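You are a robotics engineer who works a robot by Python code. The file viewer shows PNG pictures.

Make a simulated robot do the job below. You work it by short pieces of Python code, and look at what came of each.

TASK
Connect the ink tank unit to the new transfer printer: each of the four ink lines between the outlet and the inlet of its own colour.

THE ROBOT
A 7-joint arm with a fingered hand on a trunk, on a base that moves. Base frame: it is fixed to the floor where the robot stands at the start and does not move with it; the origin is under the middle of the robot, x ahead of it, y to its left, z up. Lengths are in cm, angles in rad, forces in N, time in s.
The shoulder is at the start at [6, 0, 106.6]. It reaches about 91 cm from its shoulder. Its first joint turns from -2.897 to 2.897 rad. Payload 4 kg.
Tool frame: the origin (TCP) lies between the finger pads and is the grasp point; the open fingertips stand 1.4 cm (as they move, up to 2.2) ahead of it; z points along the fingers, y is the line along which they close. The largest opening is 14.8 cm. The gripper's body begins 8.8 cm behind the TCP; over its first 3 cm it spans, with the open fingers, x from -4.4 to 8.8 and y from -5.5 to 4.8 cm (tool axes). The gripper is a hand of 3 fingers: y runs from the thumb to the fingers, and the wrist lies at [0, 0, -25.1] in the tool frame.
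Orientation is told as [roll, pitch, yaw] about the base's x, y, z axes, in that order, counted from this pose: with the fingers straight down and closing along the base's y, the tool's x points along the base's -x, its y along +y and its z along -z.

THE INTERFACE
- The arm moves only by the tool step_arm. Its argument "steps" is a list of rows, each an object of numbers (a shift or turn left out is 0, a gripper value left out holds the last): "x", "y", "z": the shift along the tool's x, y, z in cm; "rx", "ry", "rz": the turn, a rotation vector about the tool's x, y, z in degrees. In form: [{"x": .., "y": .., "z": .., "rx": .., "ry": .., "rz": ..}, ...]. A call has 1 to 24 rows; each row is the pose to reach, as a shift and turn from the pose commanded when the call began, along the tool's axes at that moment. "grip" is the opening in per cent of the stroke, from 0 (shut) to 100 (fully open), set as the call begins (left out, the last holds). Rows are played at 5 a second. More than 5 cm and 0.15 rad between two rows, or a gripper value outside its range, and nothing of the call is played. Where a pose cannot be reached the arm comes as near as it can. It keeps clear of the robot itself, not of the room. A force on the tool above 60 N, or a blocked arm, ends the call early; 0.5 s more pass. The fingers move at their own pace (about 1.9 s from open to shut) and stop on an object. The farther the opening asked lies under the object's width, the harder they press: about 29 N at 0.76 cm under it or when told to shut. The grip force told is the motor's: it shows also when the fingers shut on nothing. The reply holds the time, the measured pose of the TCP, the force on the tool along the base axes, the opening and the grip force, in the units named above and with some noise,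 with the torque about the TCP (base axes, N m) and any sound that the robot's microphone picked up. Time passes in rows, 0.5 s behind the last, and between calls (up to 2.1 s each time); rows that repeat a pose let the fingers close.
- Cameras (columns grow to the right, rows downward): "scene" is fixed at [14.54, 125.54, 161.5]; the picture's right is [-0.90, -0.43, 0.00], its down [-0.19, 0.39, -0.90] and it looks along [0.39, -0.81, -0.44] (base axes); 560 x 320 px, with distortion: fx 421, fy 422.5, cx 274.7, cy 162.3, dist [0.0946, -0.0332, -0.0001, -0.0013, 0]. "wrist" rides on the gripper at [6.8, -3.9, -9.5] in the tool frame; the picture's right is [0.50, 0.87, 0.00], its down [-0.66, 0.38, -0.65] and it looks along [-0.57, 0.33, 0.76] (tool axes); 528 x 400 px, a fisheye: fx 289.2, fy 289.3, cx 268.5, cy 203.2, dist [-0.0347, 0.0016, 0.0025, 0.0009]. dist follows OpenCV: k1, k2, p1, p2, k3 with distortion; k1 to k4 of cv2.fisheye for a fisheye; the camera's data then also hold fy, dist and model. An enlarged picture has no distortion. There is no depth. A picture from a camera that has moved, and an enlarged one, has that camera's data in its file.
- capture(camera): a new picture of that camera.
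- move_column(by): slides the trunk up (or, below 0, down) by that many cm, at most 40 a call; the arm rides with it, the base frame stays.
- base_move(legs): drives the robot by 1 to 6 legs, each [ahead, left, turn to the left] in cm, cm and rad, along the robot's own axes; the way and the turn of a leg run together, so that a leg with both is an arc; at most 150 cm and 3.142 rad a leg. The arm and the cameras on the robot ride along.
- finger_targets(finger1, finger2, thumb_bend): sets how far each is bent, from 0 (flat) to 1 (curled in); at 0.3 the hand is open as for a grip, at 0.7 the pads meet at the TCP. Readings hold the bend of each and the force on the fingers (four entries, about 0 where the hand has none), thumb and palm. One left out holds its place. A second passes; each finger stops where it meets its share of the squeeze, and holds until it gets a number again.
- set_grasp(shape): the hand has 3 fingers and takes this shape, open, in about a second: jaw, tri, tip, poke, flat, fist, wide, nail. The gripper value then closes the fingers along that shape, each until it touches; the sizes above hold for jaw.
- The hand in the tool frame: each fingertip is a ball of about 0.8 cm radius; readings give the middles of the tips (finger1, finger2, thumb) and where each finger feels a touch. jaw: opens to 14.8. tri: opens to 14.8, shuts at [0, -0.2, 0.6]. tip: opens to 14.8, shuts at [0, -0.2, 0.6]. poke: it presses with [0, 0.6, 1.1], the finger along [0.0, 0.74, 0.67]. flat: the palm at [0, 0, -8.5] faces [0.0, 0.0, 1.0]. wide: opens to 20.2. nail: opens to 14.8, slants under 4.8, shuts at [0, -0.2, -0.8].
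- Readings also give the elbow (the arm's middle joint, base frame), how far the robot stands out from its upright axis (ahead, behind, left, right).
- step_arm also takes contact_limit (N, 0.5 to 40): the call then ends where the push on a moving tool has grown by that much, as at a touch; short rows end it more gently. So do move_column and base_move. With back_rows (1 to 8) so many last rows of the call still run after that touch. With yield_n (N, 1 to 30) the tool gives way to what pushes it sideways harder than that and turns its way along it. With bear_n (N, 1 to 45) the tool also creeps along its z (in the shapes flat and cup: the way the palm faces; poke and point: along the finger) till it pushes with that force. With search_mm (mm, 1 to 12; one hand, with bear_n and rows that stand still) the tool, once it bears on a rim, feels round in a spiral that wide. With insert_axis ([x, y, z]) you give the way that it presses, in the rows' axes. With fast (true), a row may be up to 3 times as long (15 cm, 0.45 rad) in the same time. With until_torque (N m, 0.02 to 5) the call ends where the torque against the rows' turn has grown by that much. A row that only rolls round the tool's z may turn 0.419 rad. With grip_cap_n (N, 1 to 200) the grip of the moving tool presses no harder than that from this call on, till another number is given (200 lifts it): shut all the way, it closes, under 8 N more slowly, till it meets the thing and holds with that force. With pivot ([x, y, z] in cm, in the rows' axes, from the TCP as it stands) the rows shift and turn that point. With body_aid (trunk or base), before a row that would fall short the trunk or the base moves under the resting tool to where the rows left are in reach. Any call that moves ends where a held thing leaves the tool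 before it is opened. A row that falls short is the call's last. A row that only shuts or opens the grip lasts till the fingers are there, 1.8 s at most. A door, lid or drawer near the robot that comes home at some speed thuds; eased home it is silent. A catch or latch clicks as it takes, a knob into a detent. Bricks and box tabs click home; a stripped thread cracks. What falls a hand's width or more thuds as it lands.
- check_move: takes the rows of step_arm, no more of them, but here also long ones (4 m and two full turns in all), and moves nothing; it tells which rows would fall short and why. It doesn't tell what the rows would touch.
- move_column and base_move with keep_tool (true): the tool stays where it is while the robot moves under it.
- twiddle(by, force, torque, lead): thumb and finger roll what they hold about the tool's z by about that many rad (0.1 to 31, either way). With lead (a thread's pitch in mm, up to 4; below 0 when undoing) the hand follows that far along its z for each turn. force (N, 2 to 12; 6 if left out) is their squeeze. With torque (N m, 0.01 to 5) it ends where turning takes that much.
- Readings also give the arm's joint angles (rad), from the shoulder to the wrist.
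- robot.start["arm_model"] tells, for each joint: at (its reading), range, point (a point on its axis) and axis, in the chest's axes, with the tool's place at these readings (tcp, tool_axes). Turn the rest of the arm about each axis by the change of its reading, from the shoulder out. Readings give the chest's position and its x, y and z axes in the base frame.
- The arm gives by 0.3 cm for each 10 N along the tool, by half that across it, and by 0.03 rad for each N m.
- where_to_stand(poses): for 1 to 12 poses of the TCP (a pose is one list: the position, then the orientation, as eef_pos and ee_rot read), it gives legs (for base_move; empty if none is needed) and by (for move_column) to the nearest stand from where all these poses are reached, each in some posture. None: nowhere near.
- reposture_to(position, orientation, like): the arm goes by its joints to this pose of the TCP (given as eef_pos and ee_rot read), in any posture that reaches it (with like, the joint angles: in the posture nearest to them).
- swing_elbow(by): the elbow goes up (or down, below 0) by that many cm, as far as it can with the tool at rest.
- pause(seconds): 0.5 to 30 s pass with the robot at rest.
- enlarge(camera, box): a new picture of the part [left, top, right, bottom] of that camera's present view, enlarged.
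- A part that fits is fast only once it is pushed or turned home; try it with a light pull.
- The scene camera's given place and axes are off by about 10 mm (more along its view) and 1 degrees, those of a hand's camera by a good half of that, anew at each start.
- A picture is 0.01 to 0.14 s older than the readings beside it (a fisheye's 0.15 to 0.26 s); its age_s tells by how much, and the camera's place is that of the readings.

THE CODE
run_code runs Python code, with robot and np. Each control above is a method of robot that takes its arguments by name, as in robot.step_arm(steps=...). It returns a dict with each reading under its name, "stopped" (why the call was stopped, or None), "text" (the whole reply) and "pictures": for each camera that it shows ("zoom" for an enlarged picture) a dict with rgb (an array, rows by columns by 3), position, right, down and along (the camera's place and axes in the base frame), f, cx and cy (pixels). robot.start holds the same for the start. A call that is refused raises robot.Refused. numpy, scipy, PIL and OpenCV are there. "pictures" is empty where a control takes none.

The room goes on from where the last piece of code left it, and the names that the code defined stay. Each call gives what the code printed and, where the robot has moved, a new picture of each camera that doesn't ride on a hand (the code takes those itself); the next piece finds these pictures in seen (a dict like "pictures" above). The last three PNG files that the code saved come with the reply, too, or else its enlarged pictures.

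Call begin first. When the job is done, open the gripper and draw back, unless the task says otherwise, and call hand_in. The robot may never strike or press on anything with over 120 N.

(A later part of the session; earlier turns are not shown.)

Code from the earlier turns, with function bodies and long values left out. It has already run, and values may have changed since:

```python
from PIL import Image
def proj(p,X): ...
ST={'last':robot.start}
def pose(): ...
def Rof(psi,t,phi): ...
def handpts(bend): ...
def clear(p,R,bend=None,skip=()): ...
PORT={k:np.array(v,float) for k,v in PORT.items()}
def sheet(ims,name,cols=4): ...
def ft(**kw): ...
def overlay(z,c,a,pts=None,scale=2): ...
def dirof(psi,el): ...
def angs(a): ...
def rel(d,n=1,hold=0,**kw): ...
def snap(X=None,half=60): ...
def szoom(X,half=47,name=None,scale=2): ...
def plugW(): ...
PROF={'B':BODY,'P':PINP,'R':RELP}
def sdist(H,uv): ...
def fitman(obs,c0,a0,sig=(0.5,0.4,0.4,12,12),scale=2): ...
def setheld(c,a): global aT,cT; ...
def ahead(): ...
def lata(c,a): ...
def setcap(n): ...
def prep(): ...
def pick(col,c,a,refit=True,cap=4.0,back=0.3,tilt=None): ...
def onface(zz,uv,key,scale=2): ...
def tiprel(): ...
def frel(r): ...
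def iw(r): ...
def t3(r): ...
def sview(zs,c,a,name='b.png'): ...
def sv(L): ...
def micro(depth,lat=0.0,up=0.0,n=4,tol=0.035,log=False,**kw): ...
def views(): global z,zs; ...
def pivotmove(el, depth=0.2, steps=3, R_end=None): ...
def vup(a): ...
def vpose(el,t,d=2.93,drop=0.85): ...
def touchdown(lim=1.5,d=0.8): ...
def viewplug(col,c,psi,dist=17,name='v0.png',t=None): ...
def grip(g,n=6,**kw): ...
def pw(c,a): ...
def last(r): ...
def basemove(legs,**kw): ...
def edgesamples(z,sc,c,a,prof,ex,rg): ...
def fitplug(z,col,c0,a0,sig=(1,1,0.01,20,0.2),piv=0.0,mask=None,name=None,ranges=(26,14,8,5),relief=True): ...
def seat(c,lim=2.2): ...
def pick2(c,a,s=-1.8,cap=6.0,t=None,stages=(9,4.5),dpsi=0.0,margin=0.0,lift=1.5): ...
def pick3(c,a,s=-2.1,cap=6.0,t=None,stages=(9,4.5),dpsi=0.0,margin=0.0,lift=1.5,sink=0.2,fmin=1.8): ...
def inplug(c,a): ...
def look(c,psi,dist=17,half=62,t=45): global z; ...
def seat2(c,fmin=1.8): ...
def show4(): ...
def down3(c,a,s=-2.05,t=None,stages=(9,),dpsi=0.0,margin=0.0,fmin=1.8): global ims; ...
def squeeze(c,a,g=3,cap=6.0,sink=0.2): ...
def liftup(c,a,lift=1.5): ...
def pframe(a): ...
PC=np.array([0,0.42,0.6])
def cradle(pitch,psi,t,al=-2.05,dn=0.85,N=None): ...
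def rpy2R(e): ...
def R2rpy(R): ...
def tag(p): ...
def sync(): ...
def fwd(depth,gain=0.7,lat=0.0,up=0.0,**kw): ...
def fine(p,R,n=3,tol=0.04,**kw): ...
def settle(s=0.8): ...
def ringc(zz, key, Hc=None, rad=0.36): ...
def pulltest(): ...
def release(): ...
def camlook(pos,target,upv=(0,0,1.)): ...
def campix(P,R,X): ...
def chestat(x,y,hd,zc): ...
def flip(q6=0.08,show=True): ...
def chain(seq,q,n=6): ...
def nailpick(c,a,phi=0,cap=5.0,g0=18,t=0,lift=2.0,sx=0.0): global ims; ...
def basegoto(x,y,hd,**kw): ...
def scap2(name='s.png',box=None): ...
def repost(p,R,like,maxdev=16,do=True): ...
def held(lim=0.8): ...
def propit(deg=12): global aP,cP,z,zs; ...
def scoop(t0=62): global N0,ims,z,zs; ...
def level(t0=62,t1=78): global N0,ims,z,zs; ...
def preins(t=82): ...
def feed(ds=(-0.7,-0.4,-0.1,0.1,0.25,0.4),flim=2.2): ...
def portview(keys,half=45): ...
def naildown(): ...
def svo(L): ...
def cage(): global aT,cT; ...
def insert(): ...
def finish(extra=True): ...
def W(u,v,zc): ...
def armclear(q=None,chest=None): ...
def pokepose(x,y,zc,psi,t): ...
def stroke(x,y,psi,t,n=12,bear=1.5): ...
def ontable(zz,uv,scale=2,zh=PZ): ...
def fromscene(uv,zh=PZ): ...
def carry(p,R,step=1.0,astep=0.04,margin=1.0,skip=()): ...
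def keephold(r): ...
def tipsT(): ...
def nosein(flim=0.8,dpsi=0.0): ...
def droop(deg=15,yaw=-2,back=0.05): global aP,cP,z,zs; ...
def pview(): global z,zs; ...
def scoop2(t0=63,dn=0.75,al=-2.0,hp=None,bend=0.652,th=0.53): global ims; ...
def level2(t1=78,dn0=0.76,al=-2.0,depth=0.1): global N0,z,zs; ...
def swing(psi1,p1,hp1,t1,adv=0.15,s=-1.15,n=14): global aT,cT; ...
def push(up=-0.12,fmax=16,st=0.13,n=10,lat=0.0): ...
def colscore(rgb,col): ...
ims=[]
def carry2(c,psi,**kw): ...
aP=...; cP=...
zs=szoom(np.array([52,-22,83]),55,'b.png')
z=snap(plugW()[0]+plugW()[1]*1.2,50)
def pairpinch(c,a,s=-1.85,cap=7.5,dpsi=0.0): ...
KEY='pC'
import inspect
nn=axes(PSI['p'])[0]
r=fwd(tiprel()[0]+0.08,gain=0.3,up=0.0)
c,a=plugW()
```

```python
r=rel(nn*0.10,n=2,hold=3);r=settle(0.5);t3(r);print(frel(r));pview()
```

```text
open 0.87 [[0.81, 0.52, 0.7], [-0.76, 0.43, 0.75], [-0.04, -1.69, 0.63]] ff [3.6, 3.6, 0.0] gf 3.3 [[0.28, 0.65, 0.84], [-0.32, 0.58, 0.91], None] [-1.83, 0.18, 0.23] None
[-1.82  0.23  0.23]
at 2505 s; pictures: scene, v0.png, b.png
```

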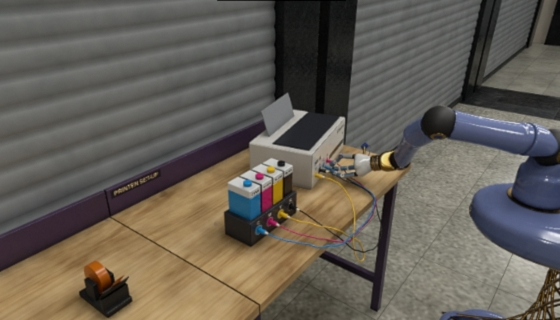

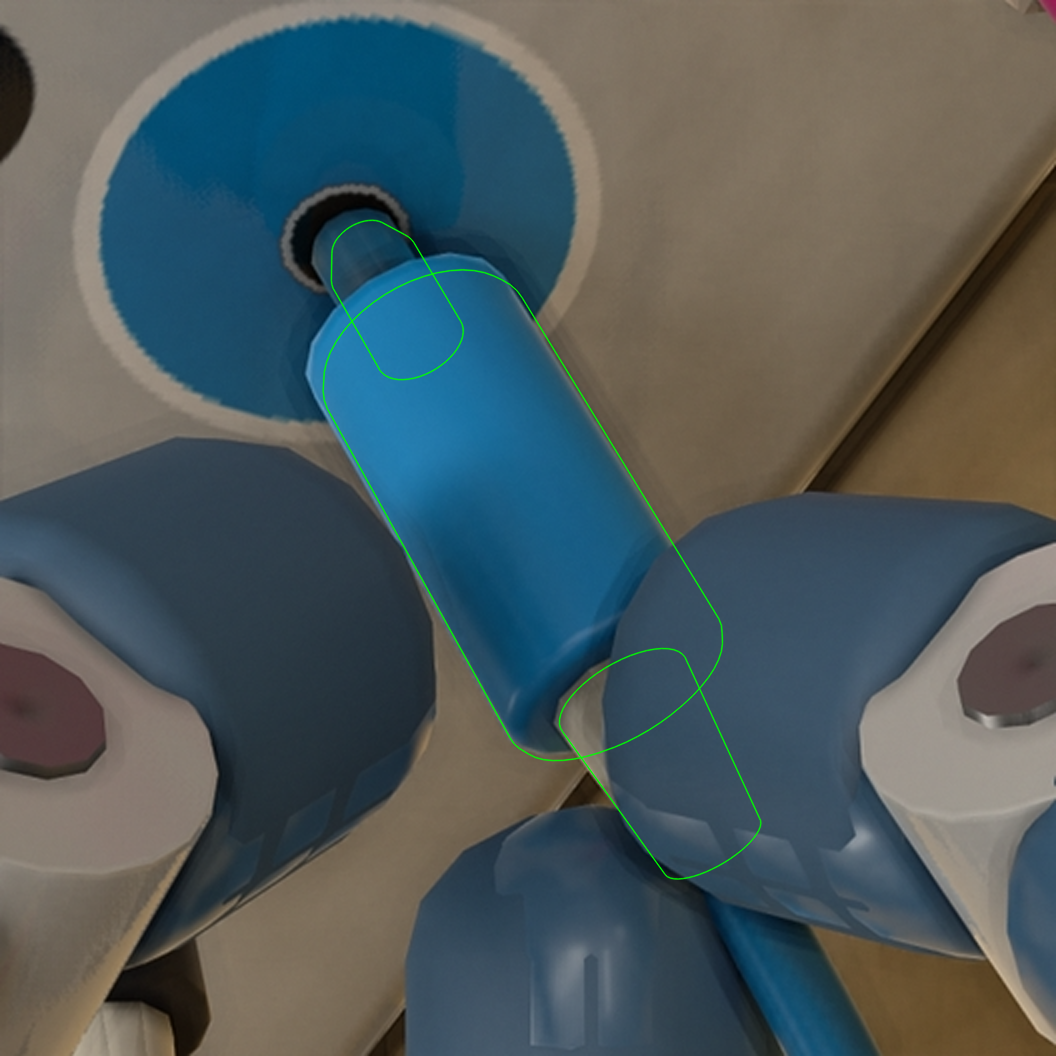

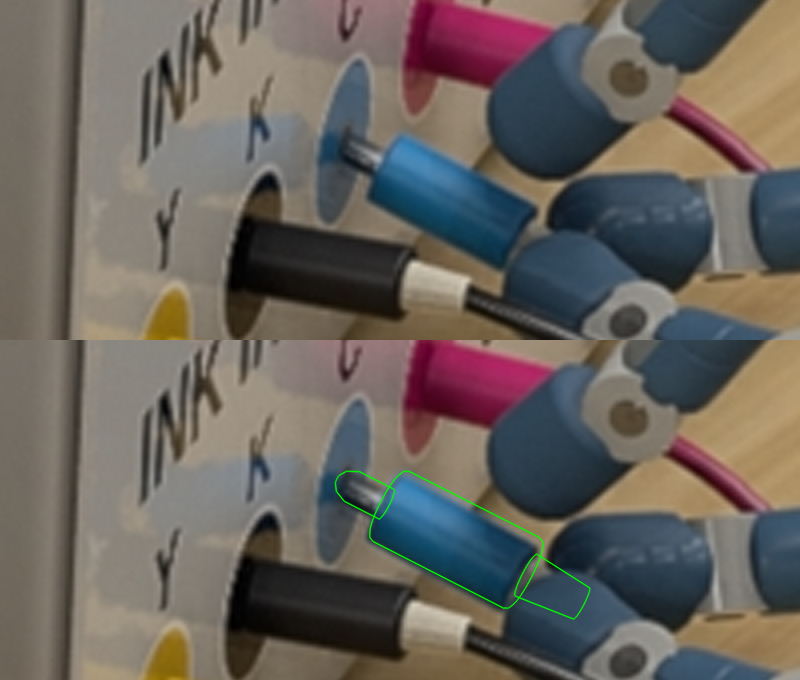

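```python
r=ft(finger1=0.655,finger2=0.655,thumb_bend=0.53);r=settle(0.5);t3(r);pview()
```

```text
open 3.42 [[1.35, 0.76, 0.65], [-1.49, 0.68, 0.55], [-0.02, -3.89, 0.64]] ff [0.0, 0.0, 0.1] gf 0.0 None [0.58, 0.22, 0.69] None
at 2506 s; pictures: scene, v0.png, b.png
```

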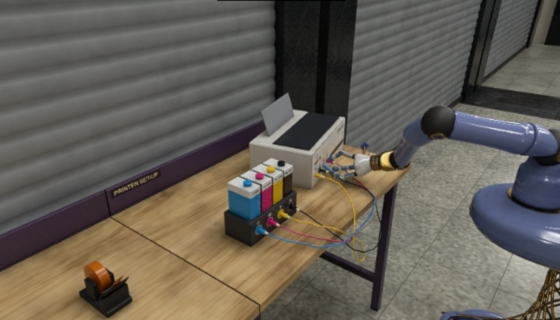

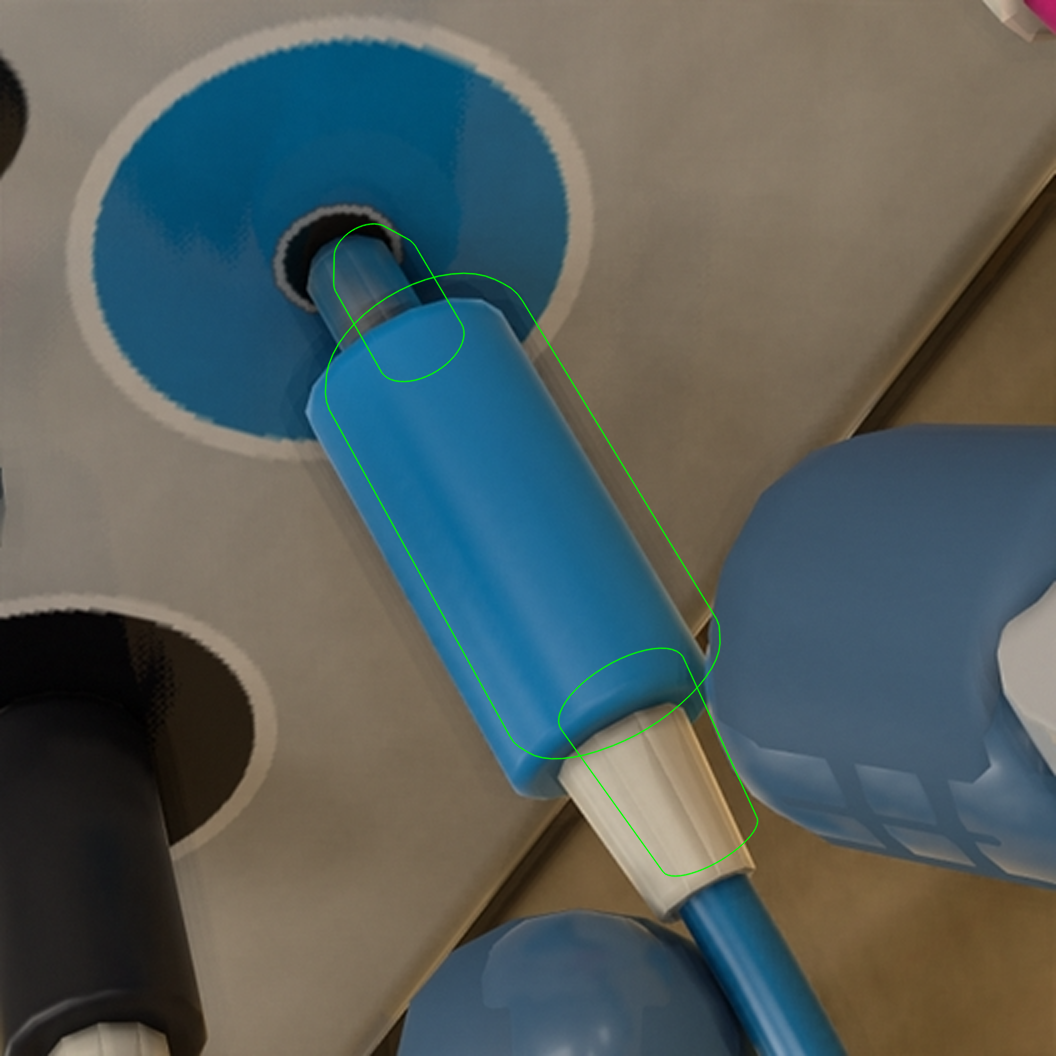

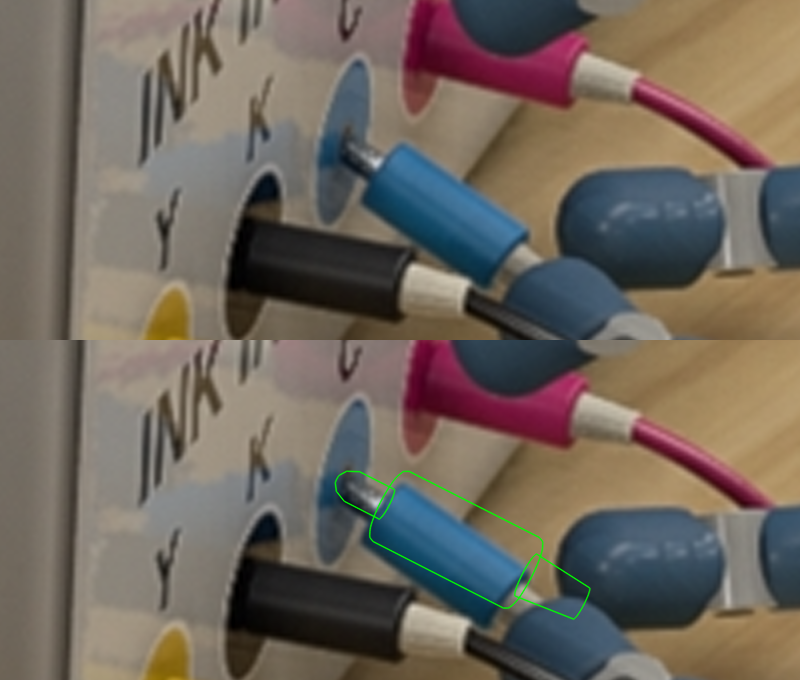

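```python
H=onface(z,(339,259),KEY);print(H)
off=(proj(zs,[H])[0]+.5)*2-.5-sv([(345,141)])[0];print(off)
cP,aP=fitman([(z,'B',[(307,410),(316,380),(345,350),(430,304),(475,298),(505,315),(600,475),(700,655),(400,585),(460,690),(517,789),(540,798)],1),
 (z,'R',[(600,828),(660,910),(720,785),(752,865)],1),
 (z,'P',[(308,292),(325,325),(395,262),(415,298)],1),
 (zs,'B',svo([(405,143),(470,190),(526,231),(363,200),(420,244),(484,286)]),1),
 (zs,'P',svo([(370,145),(358,171)]),1)],cP,aP,sig=(0.3,0.5,0.5,12,12))
Image.fromarray(overlay(z,cP,aP)).save('v0.png');sview(zs,cP,aP);print(cP+2.23*aP-H);inplug(cP,aP)
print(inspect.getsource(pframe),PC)
```

```text
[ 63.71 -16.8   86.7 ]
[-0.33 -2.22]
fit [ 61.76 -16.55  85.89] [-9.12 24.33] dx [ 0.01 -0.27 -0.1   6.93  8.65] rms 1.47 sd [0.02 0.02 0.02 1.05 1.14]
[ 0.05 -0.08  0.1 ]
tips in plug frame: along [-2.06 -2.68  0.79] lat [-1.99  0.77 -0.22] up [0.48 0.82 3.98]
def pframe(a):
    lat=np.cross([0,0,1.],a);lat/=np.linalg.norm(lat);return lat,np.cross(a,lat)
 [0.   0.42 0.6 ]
at 2506 s; pictures: v0.png, b.png
```

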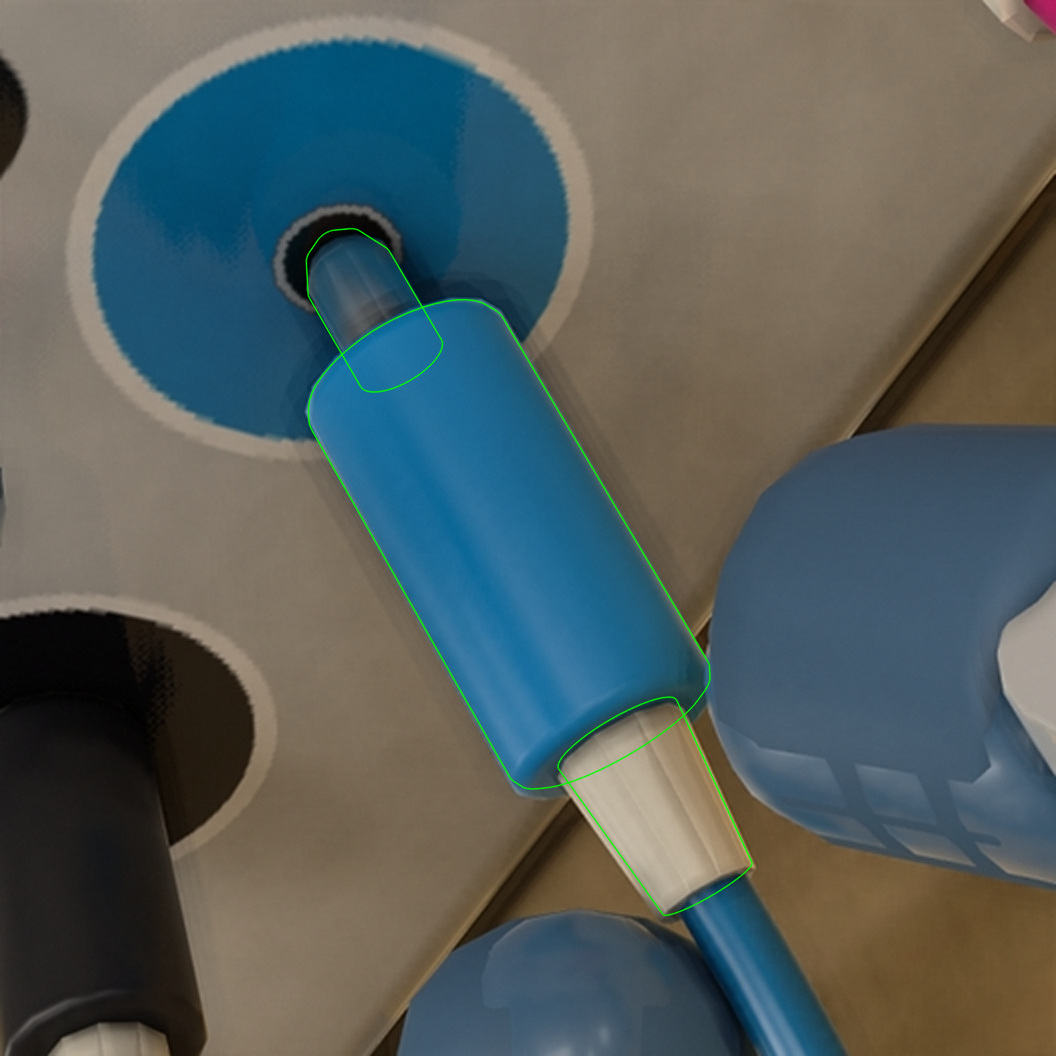

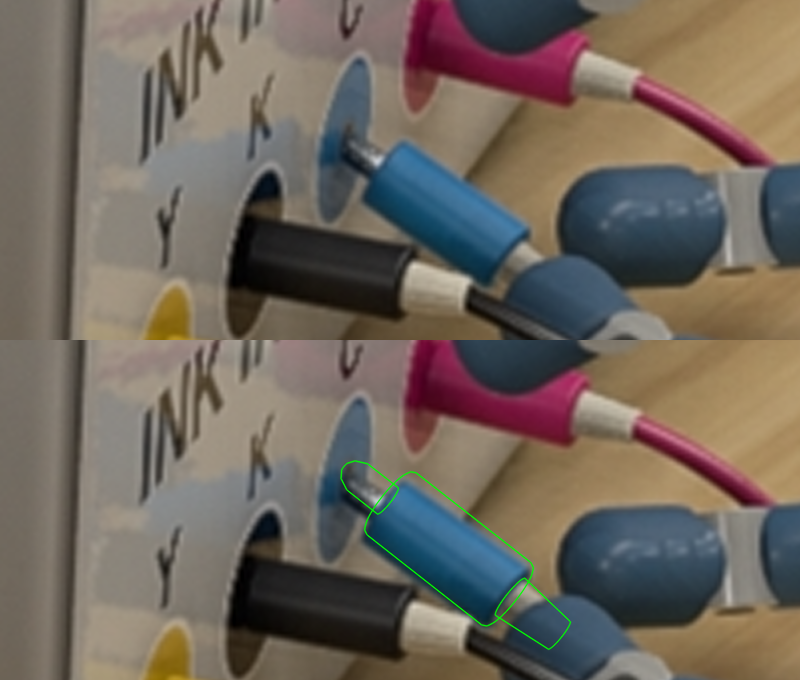

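```python
cP,aP=fitman([(z,'B',[(307,410),(316,380),(345,350),(430,304),(475,298),(505,315),(600,475),(700,655),(400,585),(460,690),(517,789),(540,798)],3),
 (z,'R',[(600,828),(660,910),(720,785),(752,865)],3),
 (z,'P',[(308,292),(325,325),(395,262),(415,298)],3),
 (zs,'B',svo([(405,143),(470,190),(526,231),(363,200),(420,244),(484,286)]),0.5),
 (zs,'P',svo([(370,145),(358,171)]),0.5)],cP,aP,sig=(0.3,0.5,0.5,12,12))
Image.fromarray(overlay(z,cP,aP)).save('v0.png');sview(zs,cP,aP);print(cP+2.23*aP-H);inplug(cP,aP)
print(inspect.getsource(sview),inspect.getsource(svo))
```

```text
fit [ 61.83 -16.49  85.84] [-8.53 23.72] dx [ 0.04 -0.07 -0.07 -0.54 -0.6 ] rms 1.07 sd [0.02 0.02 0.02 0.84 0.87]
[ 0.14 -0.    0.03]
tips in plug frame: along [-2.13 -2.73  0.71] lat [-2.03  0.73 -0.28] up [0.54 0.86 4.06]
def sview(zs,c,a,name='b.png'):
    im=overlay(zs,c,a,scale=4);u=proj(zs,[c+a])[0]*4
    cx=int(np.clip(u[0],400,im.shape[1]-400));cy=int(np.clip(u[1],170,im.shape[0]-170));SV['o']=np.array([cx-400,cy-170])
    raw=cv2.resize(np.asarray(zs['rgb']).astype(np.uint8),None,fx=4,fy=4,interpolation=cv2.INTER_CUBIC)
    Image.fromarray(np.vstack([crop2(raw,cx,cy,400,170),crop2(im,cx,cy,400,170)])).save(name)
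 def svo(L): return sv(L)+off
at 2506 s; pictures: v0.png, b.png
```

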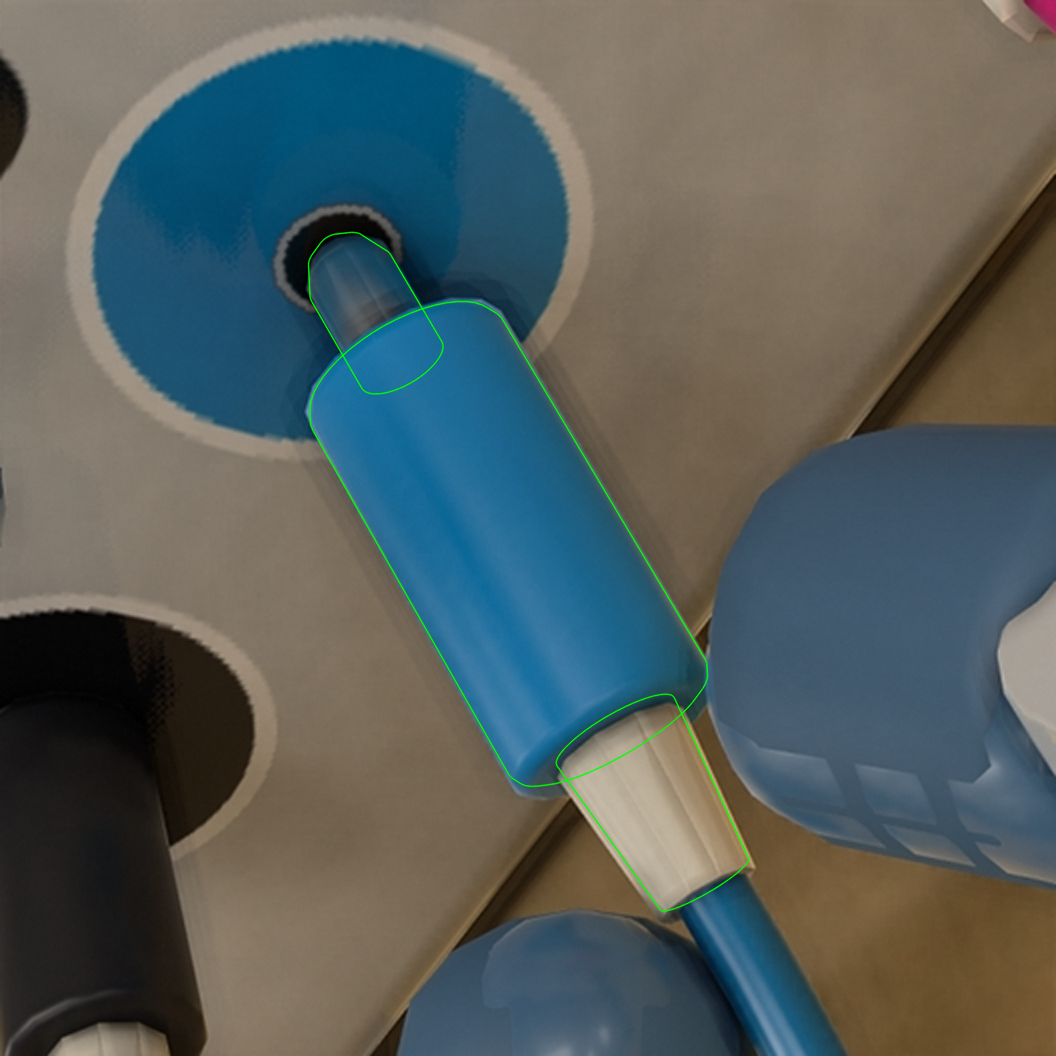

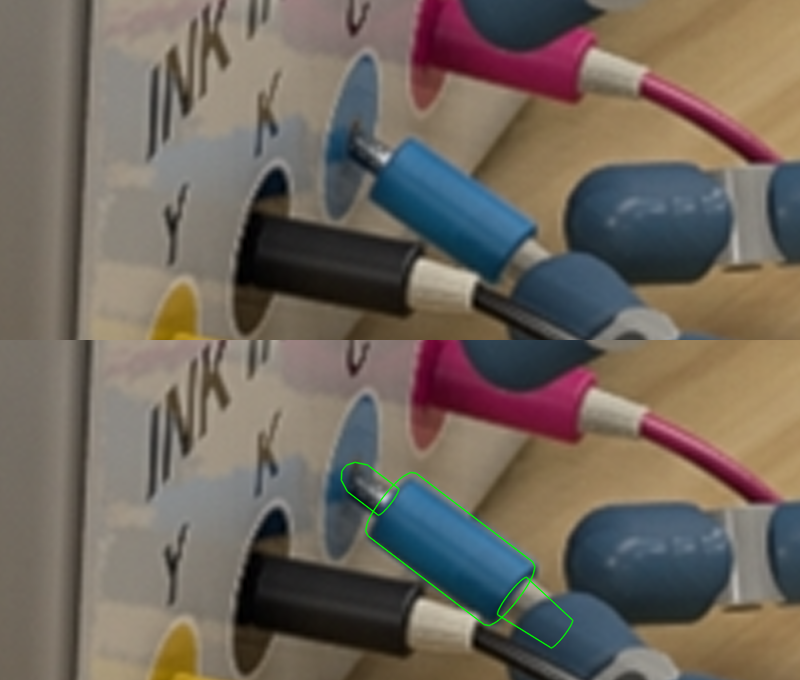

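```python
print(PROF)
def nbclear(P,R,bend):
    Hh=handpts(bend);X=P+Hh[:,:3]@R.T;out=[]
    for k in ('pK','pM'):
        p=PORT[k];S=[(p-nn*s,0.65) for s in np.linspace(0,2.8,8)]+[(p-nn*s,0.45) for s in (3.2,3.6,4.0)]
        Cc=[(p-nn*(4.0+s)-np.array([0,0,1.])*(0.045*s*s if s<6 else 1.62+0.54*(s-6)),0.2) for s in np.linspace(0,9,19)]
        d1=min((np.linalg.norm(X-q,axis=1)-Hh[:,3]-r).min() for q,r in S);d2=min((np.linalg.norm(X-q,axis=1)-Hh[:,3]-r).min() for q,r in Cc)
        out+= [round(d1,2),round(d2,2)]
    return out
lp,upv=pframe(aP)
for t0 in (55,62,68):
  for hp in (1.7,-3,-7):
    Xp=cP-2.1*aP-1.08*upv;Rs=Rof(hp,t0,-90);Pt=Xp-Rs@PC
    print(t0,hp,clear(Pt,Rs,bend=[0.645,0.645,0.5]),nbclear(Pt,Rs,[0.645,0.645,0.5]),nbclear(Pt,Rs,[0.7,0.7,0.5]))
print(nbclear(*pose(),ST['last']['bend']))
```

```text
{'B': [(-1.31, 0.5650000000000001), (-1.28, 0.625), (-1.22, 0.655), (1.22, 0.655), (1.28, 0.625), (1.31, 0.5650000000000001)], 'P': [(1.31, 0.277), (1.96, 0.277), (2.15, 0.19), (2.23, 0.08)], 'R': [(-1.31, 0.39), (-2.34, 0.29)]}
55 1.7 (0.24, 'printer', 17) [np.float64(1.71), np.float64(-0.22), np.float64(2.44), np.float64(0.07)] [np.float64(1.71), np.float64(-0.21), np.float64(2.46), np.float64(0.3)]
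55 -3 (0.25, 'printer', 17) [np.float64(1.58), np.float64(-0.26), np.float64(2.63), np.float64(0.22)] [np.float64(1.58), np.float64(-0.29), np.float64(2.76), np.float64(0.54)]
55 -7 (0.27, 'printer', 17) [np.float64(1.48), np.float64(-0.06), np.float64(2.79), np.float64(0.43)] [np.float64(1.44), np.float64(-0.22), np.float64(2.98), np.float64(0.79)]
62 1.7 (0.61, 'table', 5) [np.float64(1.89), np.float64(-0.8), np.float64(2.6), np.float64(0.21)] [np.float64(1.88), np.float64(-0.73), np.float64(2.7), np.float64(0.44)]
62 -3 (0.61, 'table', 5) [np.float64(1.77), np.float64(-0.68), np.float64(2.77), np.float64(0.6)] [np.float64(1.75), np.float64(-0.81), np.float64(2.96), np.float64(0.83)]
62 -7 (0.61, 'table', 5) [np.float64(1.69), np.float64(-0.29), np.float64(2.92), np.float64(0.76)] [np.float64(1.65), np.float64(-0.54), np.float64(3.1), np.float64(1.04)]
68 1.7 (0.25, 'table', 8) [np.float64(2.05), np.float64(-1.06), np.float64(2.73), np.float64(0.14)] [np.float64(2.02), np.float64(-0.97), np.float64(2.9), np.float64(0.38)]
68 -3 (0.25, 'table', 8) [np.float64(1.93), np.float64(-0.6), np.float64(2.89), np.float64(0.71)] [np.float64(1.9), np.float64(-0.81), np.float64(3.06), np.float64(0.94)]
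68 -7 (0.25, 'table', 8) [np.float64(1.86), np.float64(-0.18), np.float64(3.03), np.float64(1.08)] [np.float64(1.8), np.float64(-0.44), np.float64(3.2), np.float64(1.31)]
[np.float64(1.79), np.float64(-0.9), np.float64(1.72), np.float64(-0.97)]
at 2506 s; pictures: none, as the robot has not moved
```

```python
r=ft(finger1=0.645,finger2=0.645,thumb_bend=0.50);scoop()
sheet(ims,'a.png',2);szoom(cP,47,'b.png')
```

```text
clear (0.57, 'table', 11)
tips in plug frame: along [-1.63 -2.23  2.31] lat [-1.51  1.73  0.51] up [-0.13 -0.05  3.32]
tips in plug frame: along [-1.9  -2.5   2.04] lat [-1.59  1.65  0.44] up [-1.39 -1.31  2.07]
tips in plug frame: along [-1.7  -1.9   2.03] lat [-0.7   0.85  0.43] up [-1.   -0.94  2.05]
open 3.49 [[0.72, 0.39, 0.55], [-0.84, 0.38, 0.62], [0.01, -4.5, 0.61]] ff [0.1, 0.0, 0.2] gf 0.0 None [-0.67, -0.29, 0.32] None
at 2513 s; pictures: scene, a.png, b.png
```

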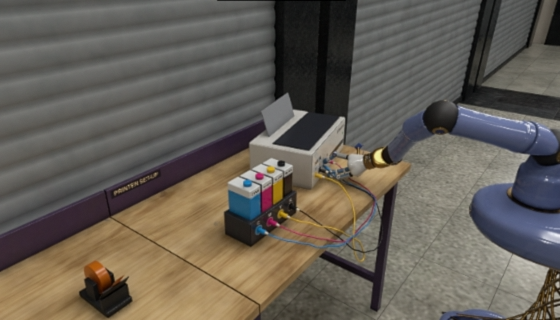

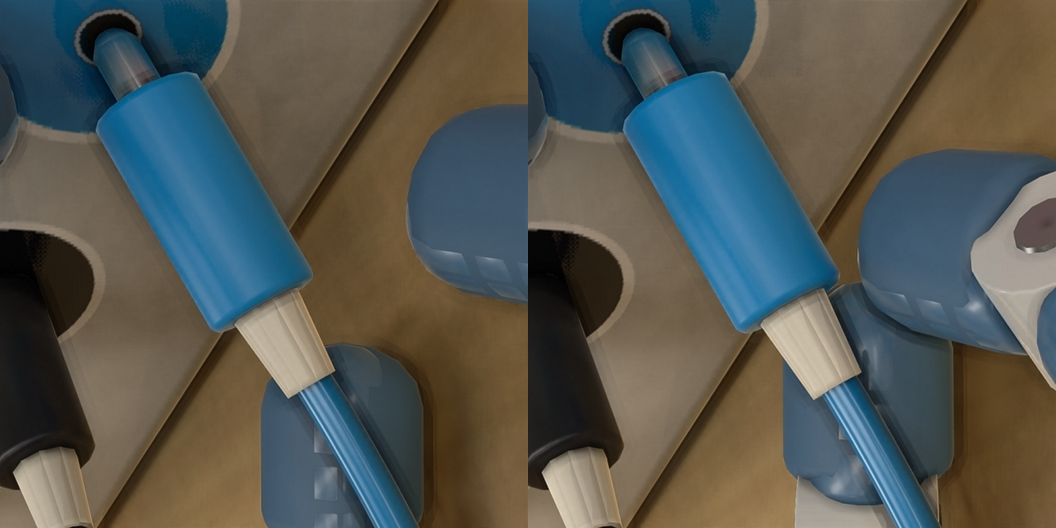

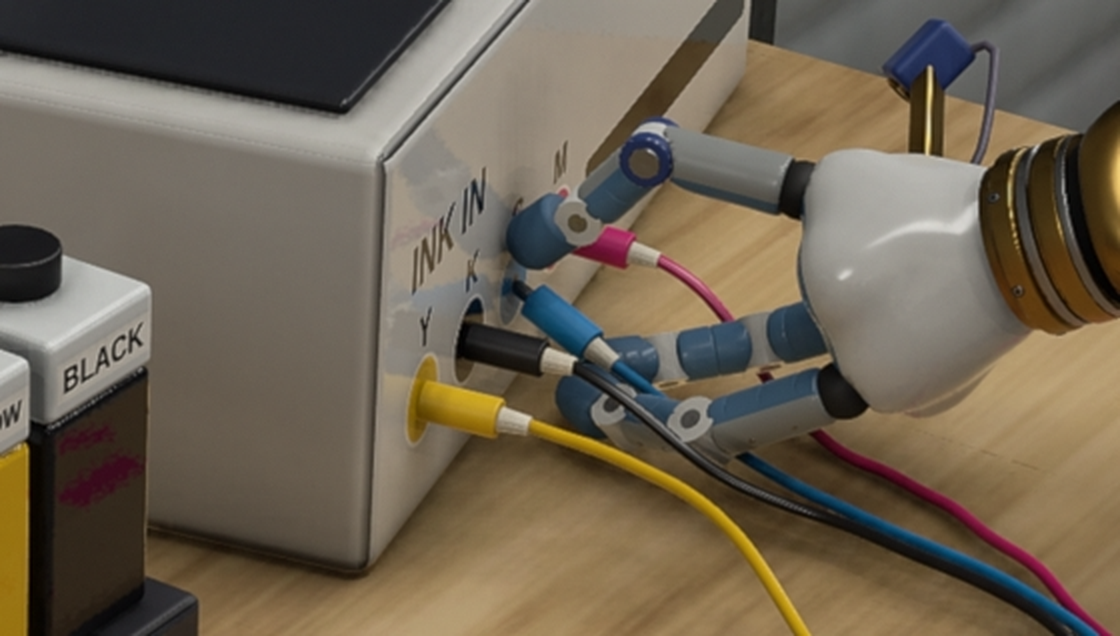

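```python
level2(dn0=1.05,al=-2.12,depth=0.1)
```

```text
(0.94, 'table', 14)
None
open 3.49 [[0.72, 0.39, 0.55], [-0.68, 0.51, 0.63], [0.01, -4.5, 0.61]] ff [0.1, 0.0, 0.1] gf 0.0 None [-0.5, 0.12, 0.15] None
at 2517 s; pictures: scene, v0.png, b.png
```

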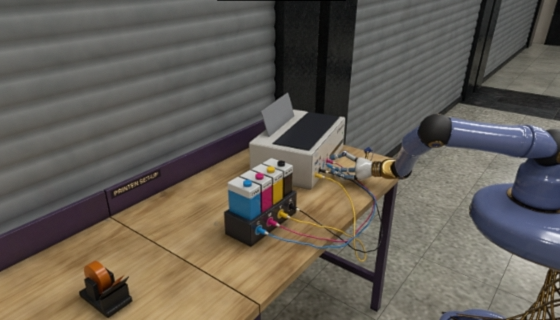

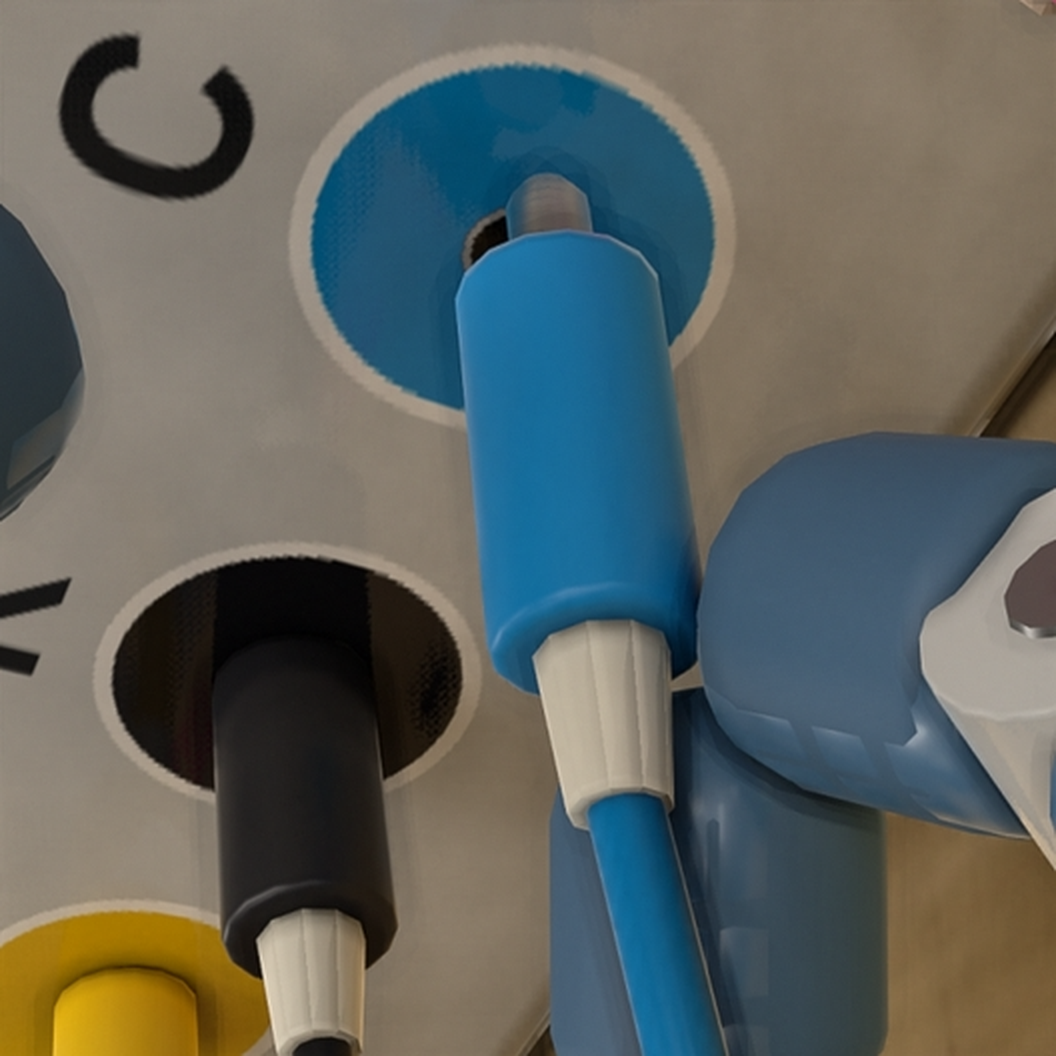

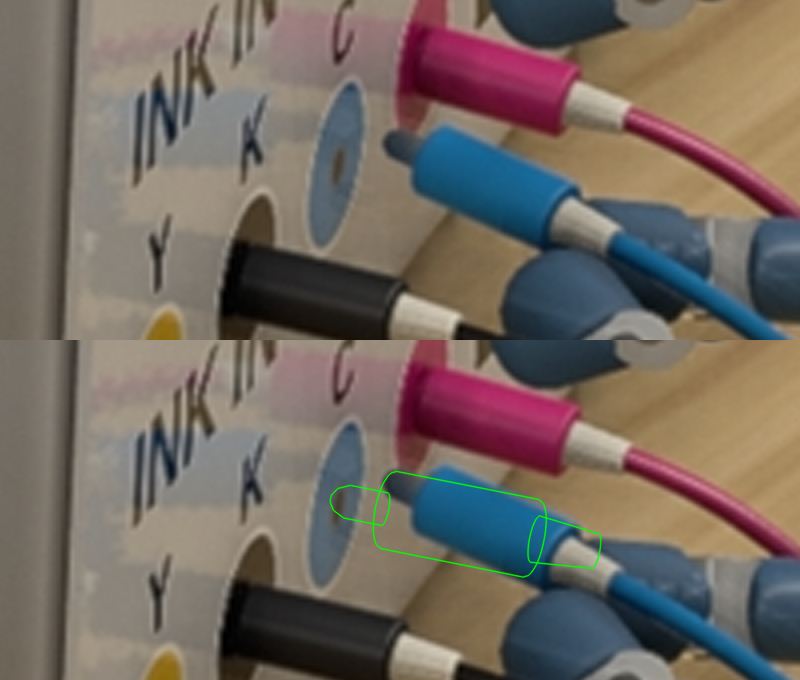

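```python
H=onface(z,(513,244),KEY);print(H)
off=(proj(zs,[H])[0]+.5)*2-.5-sv([(338,166)])[0];print(off)
cP,aP=fitman([(z,'B',[(456,300),(470,265),(505,240),(560,230),(610,237),(657,275),(672,380),(690,510),(467,420),(480,570),(495,668),(530,692)],1.5),
 (z,'R',[(540,690),(568,812),(672,720),(674,795)],1.5),
 (z,'P',[(507,215),(517,186),(545,173),(575,184),(591,215)],1.5),
 (zs,'B',svo([(445,126),(510,154),(576,184),(414,185),(480,218),(542,247)]),0.7),
 (zs,'P',svo([(383,143),(400,130),(400,162)]),0.7)],H-nn*3.0+[0,-0.4,0.1],dirof(-15,10),sig=(0.6,0.6,0.6,15,15))
Image.fromarray(overlay(z,cP,aP)).save('v0.png');sview(zs,cP,aP);print(cP+2.23*aP-H);inplug(cP,aP)
P,R=pose();print('in hand',R.T@(cP-P),R.T@aP,angs(R[:,2]))
```

```text
[ 63.71 -16.98  86.72]
[ 1.37 -6.03]
fit [ 60.95 -17.31  86.71] [-14.05   6.2 ] dx [ 0.17 -0.22 -0.14 -0.95 -3.8 ] rms 0.95 sd [0.02 0.02 0.02 0.73 0.45]
[-0.61 -0.87  0.23]
tips in plug frame: along [-1.6  -1.94 -0.23] lat [-0.85  0.51  0.1 ] up [-1.02 -1.11  3.63]
in hand [ 0.3  -1.12  1.92] [ 0.27 -0.31  0.91] [  1.77 -12.07]
at 2517 s; pictures: v0.png, b.png
```

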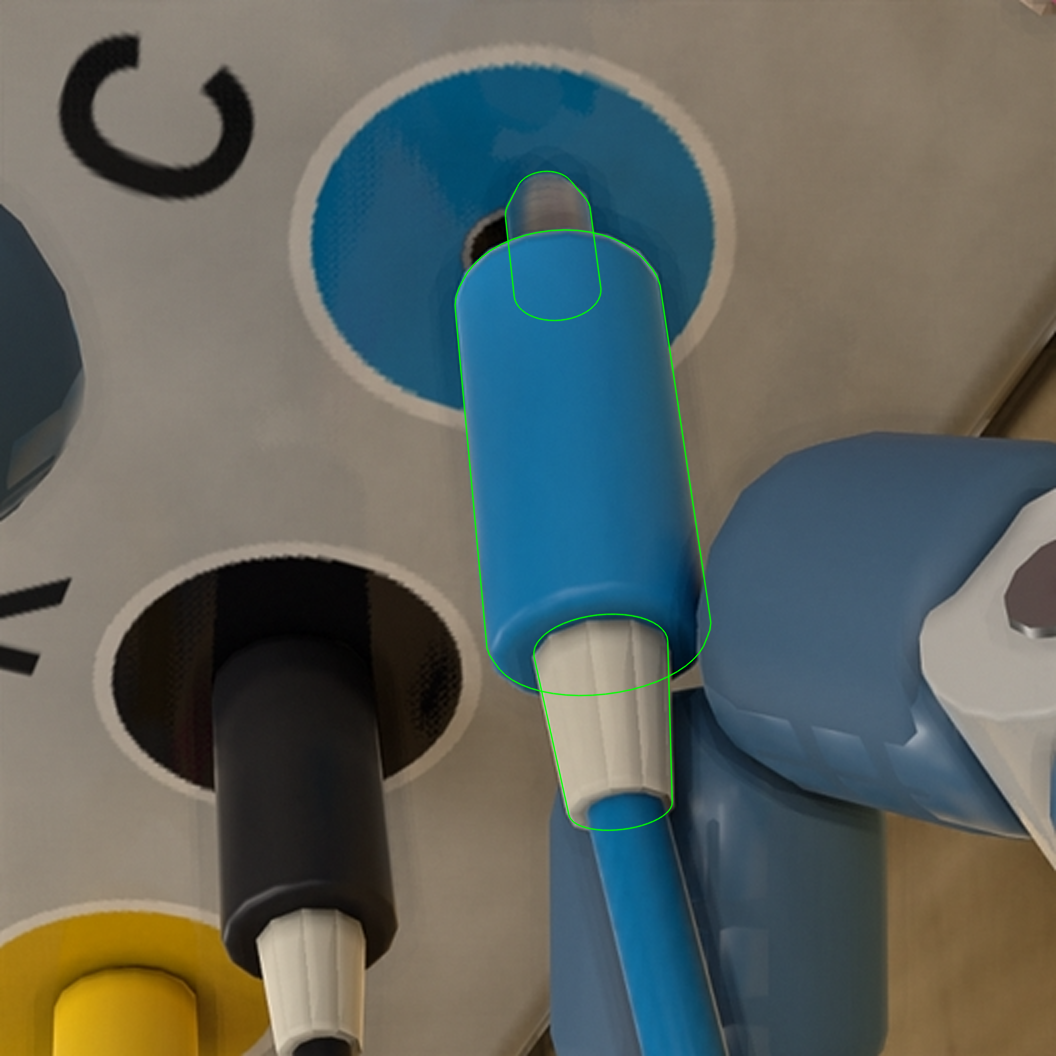

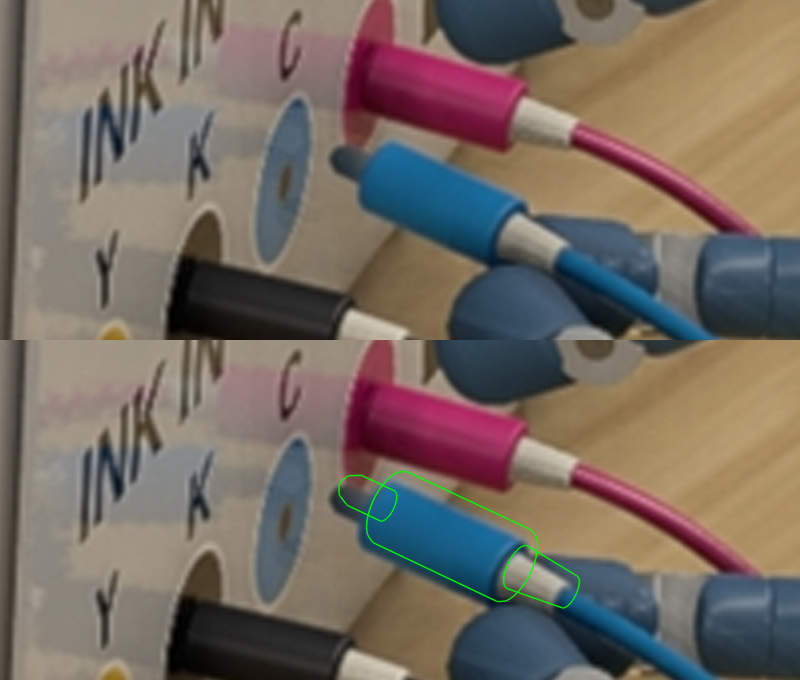

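```python
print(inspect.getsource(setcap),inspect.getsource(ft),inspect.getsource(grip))
ims=[]
r=ft(thumb_bend=0.615);setcap(6);t3(r);ims.append(snap(cP-aP*0.5,70)['rgb'])
r=ft(thumb_bend=0.64);r=settle(0.5);t3(r);ims.append(snap(cP-aP*0.5,70)['rgb'])
sheet(ims,'a.png',2);pview()
```

```text
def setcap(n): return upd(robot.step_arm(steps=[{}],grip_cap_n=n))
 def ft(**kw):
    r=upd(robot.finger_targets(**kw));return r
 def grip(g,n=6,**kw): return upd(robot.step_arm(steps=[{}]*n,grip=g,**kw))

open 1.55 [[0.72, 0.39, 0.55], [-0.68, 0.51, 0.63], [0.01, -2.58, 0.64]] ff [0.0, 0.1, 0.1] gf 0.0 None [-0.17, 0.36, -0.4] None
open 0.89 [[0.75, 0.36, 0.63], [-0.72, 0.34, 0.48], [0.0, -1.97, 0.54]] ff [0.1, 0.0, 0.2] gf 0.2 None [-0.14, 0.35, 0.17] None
at 2521 s; pictures: scene, a.png, v0.png, b.png
```

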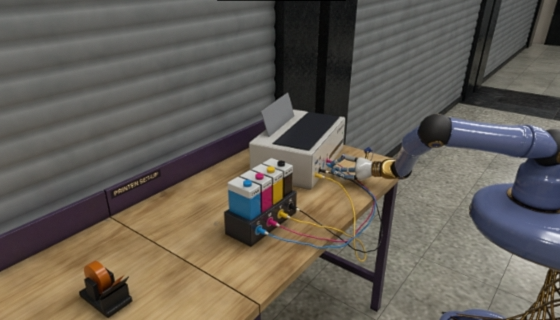

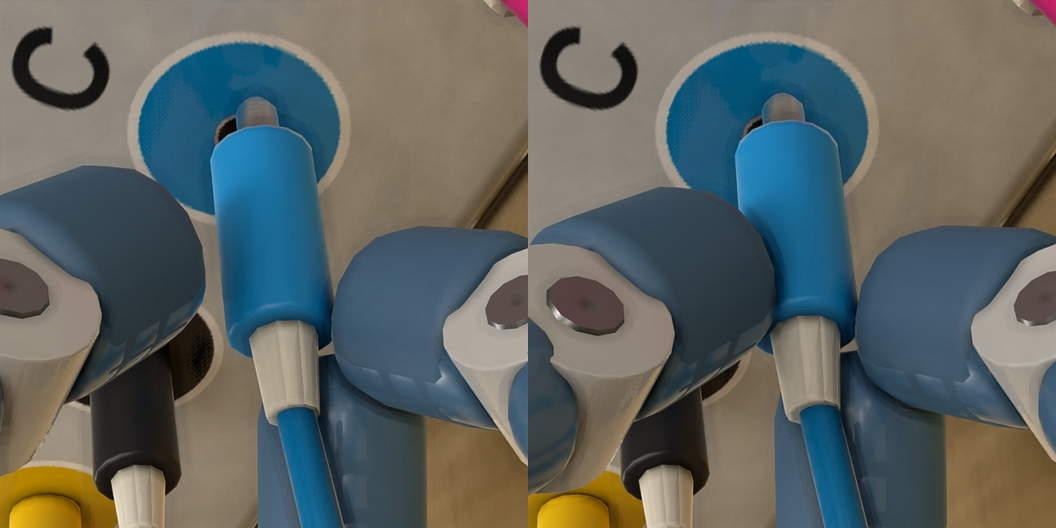

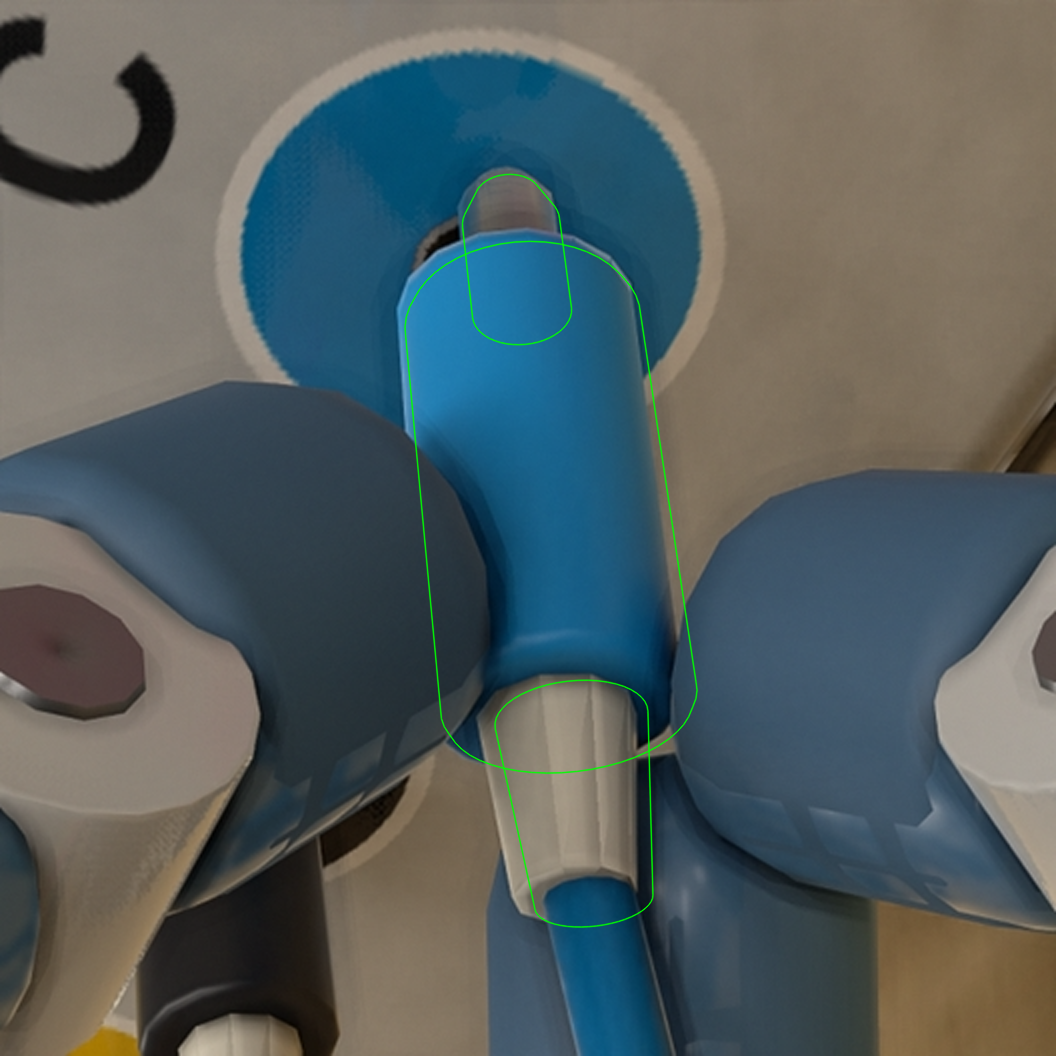

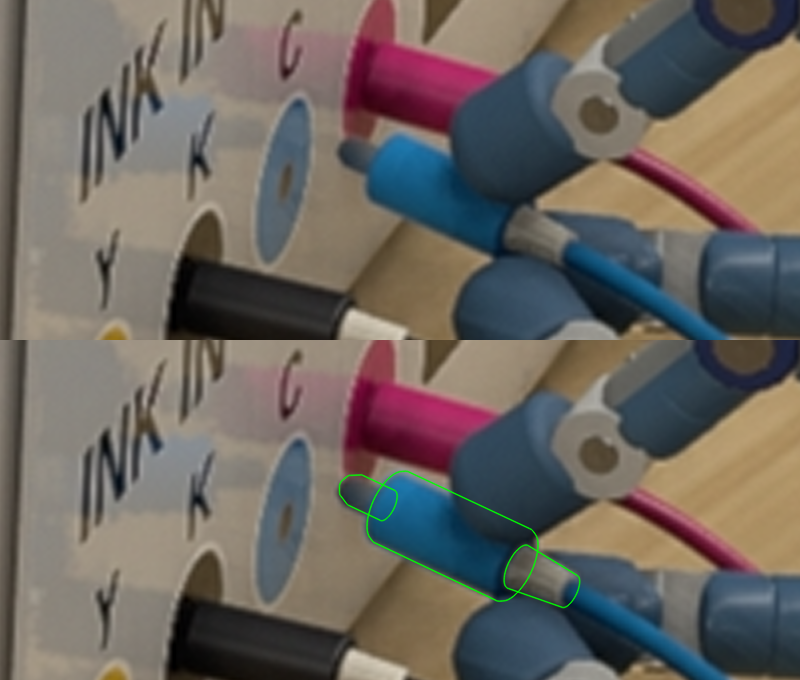

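```python
ims=[]
for b in (0.655,0.67):
    r=ft(thumb_bend=b);r=settle(0.5);t3(r);ims.append(snap(cP-aP*0.5,70)['rgb'])
sheet(ims,'a.png',2);pview()
```

```text
open 0.85 [[0.7, 0.41, 0.7], [-0.71, 0.47, 0.76], [-0.06, -1.83, 0.56]] ff [0.0, 0.8, 0.3] gf 0.5 [None, [-0.2, 0.11, 0.63], [-0.01, -1.22, 0.73]] [-0.17, 0.04, -0.08] None
open 0.55 [[0.81, 0.36, 0.57], [-0.78, 0.39, 0.68], [-0.01, -1.44, 0.7]] ff [1.0, 3.0, 3.3] gf 3.8 [[0.38, -0.02, 0.9], [-0.38, 0.01, 0.72], [0.07, -1.05, 0.89]] [-0.16, 0.25, 0.29] None
at 2524 s; pictures: scene, a.png, v0.png, b.png
```

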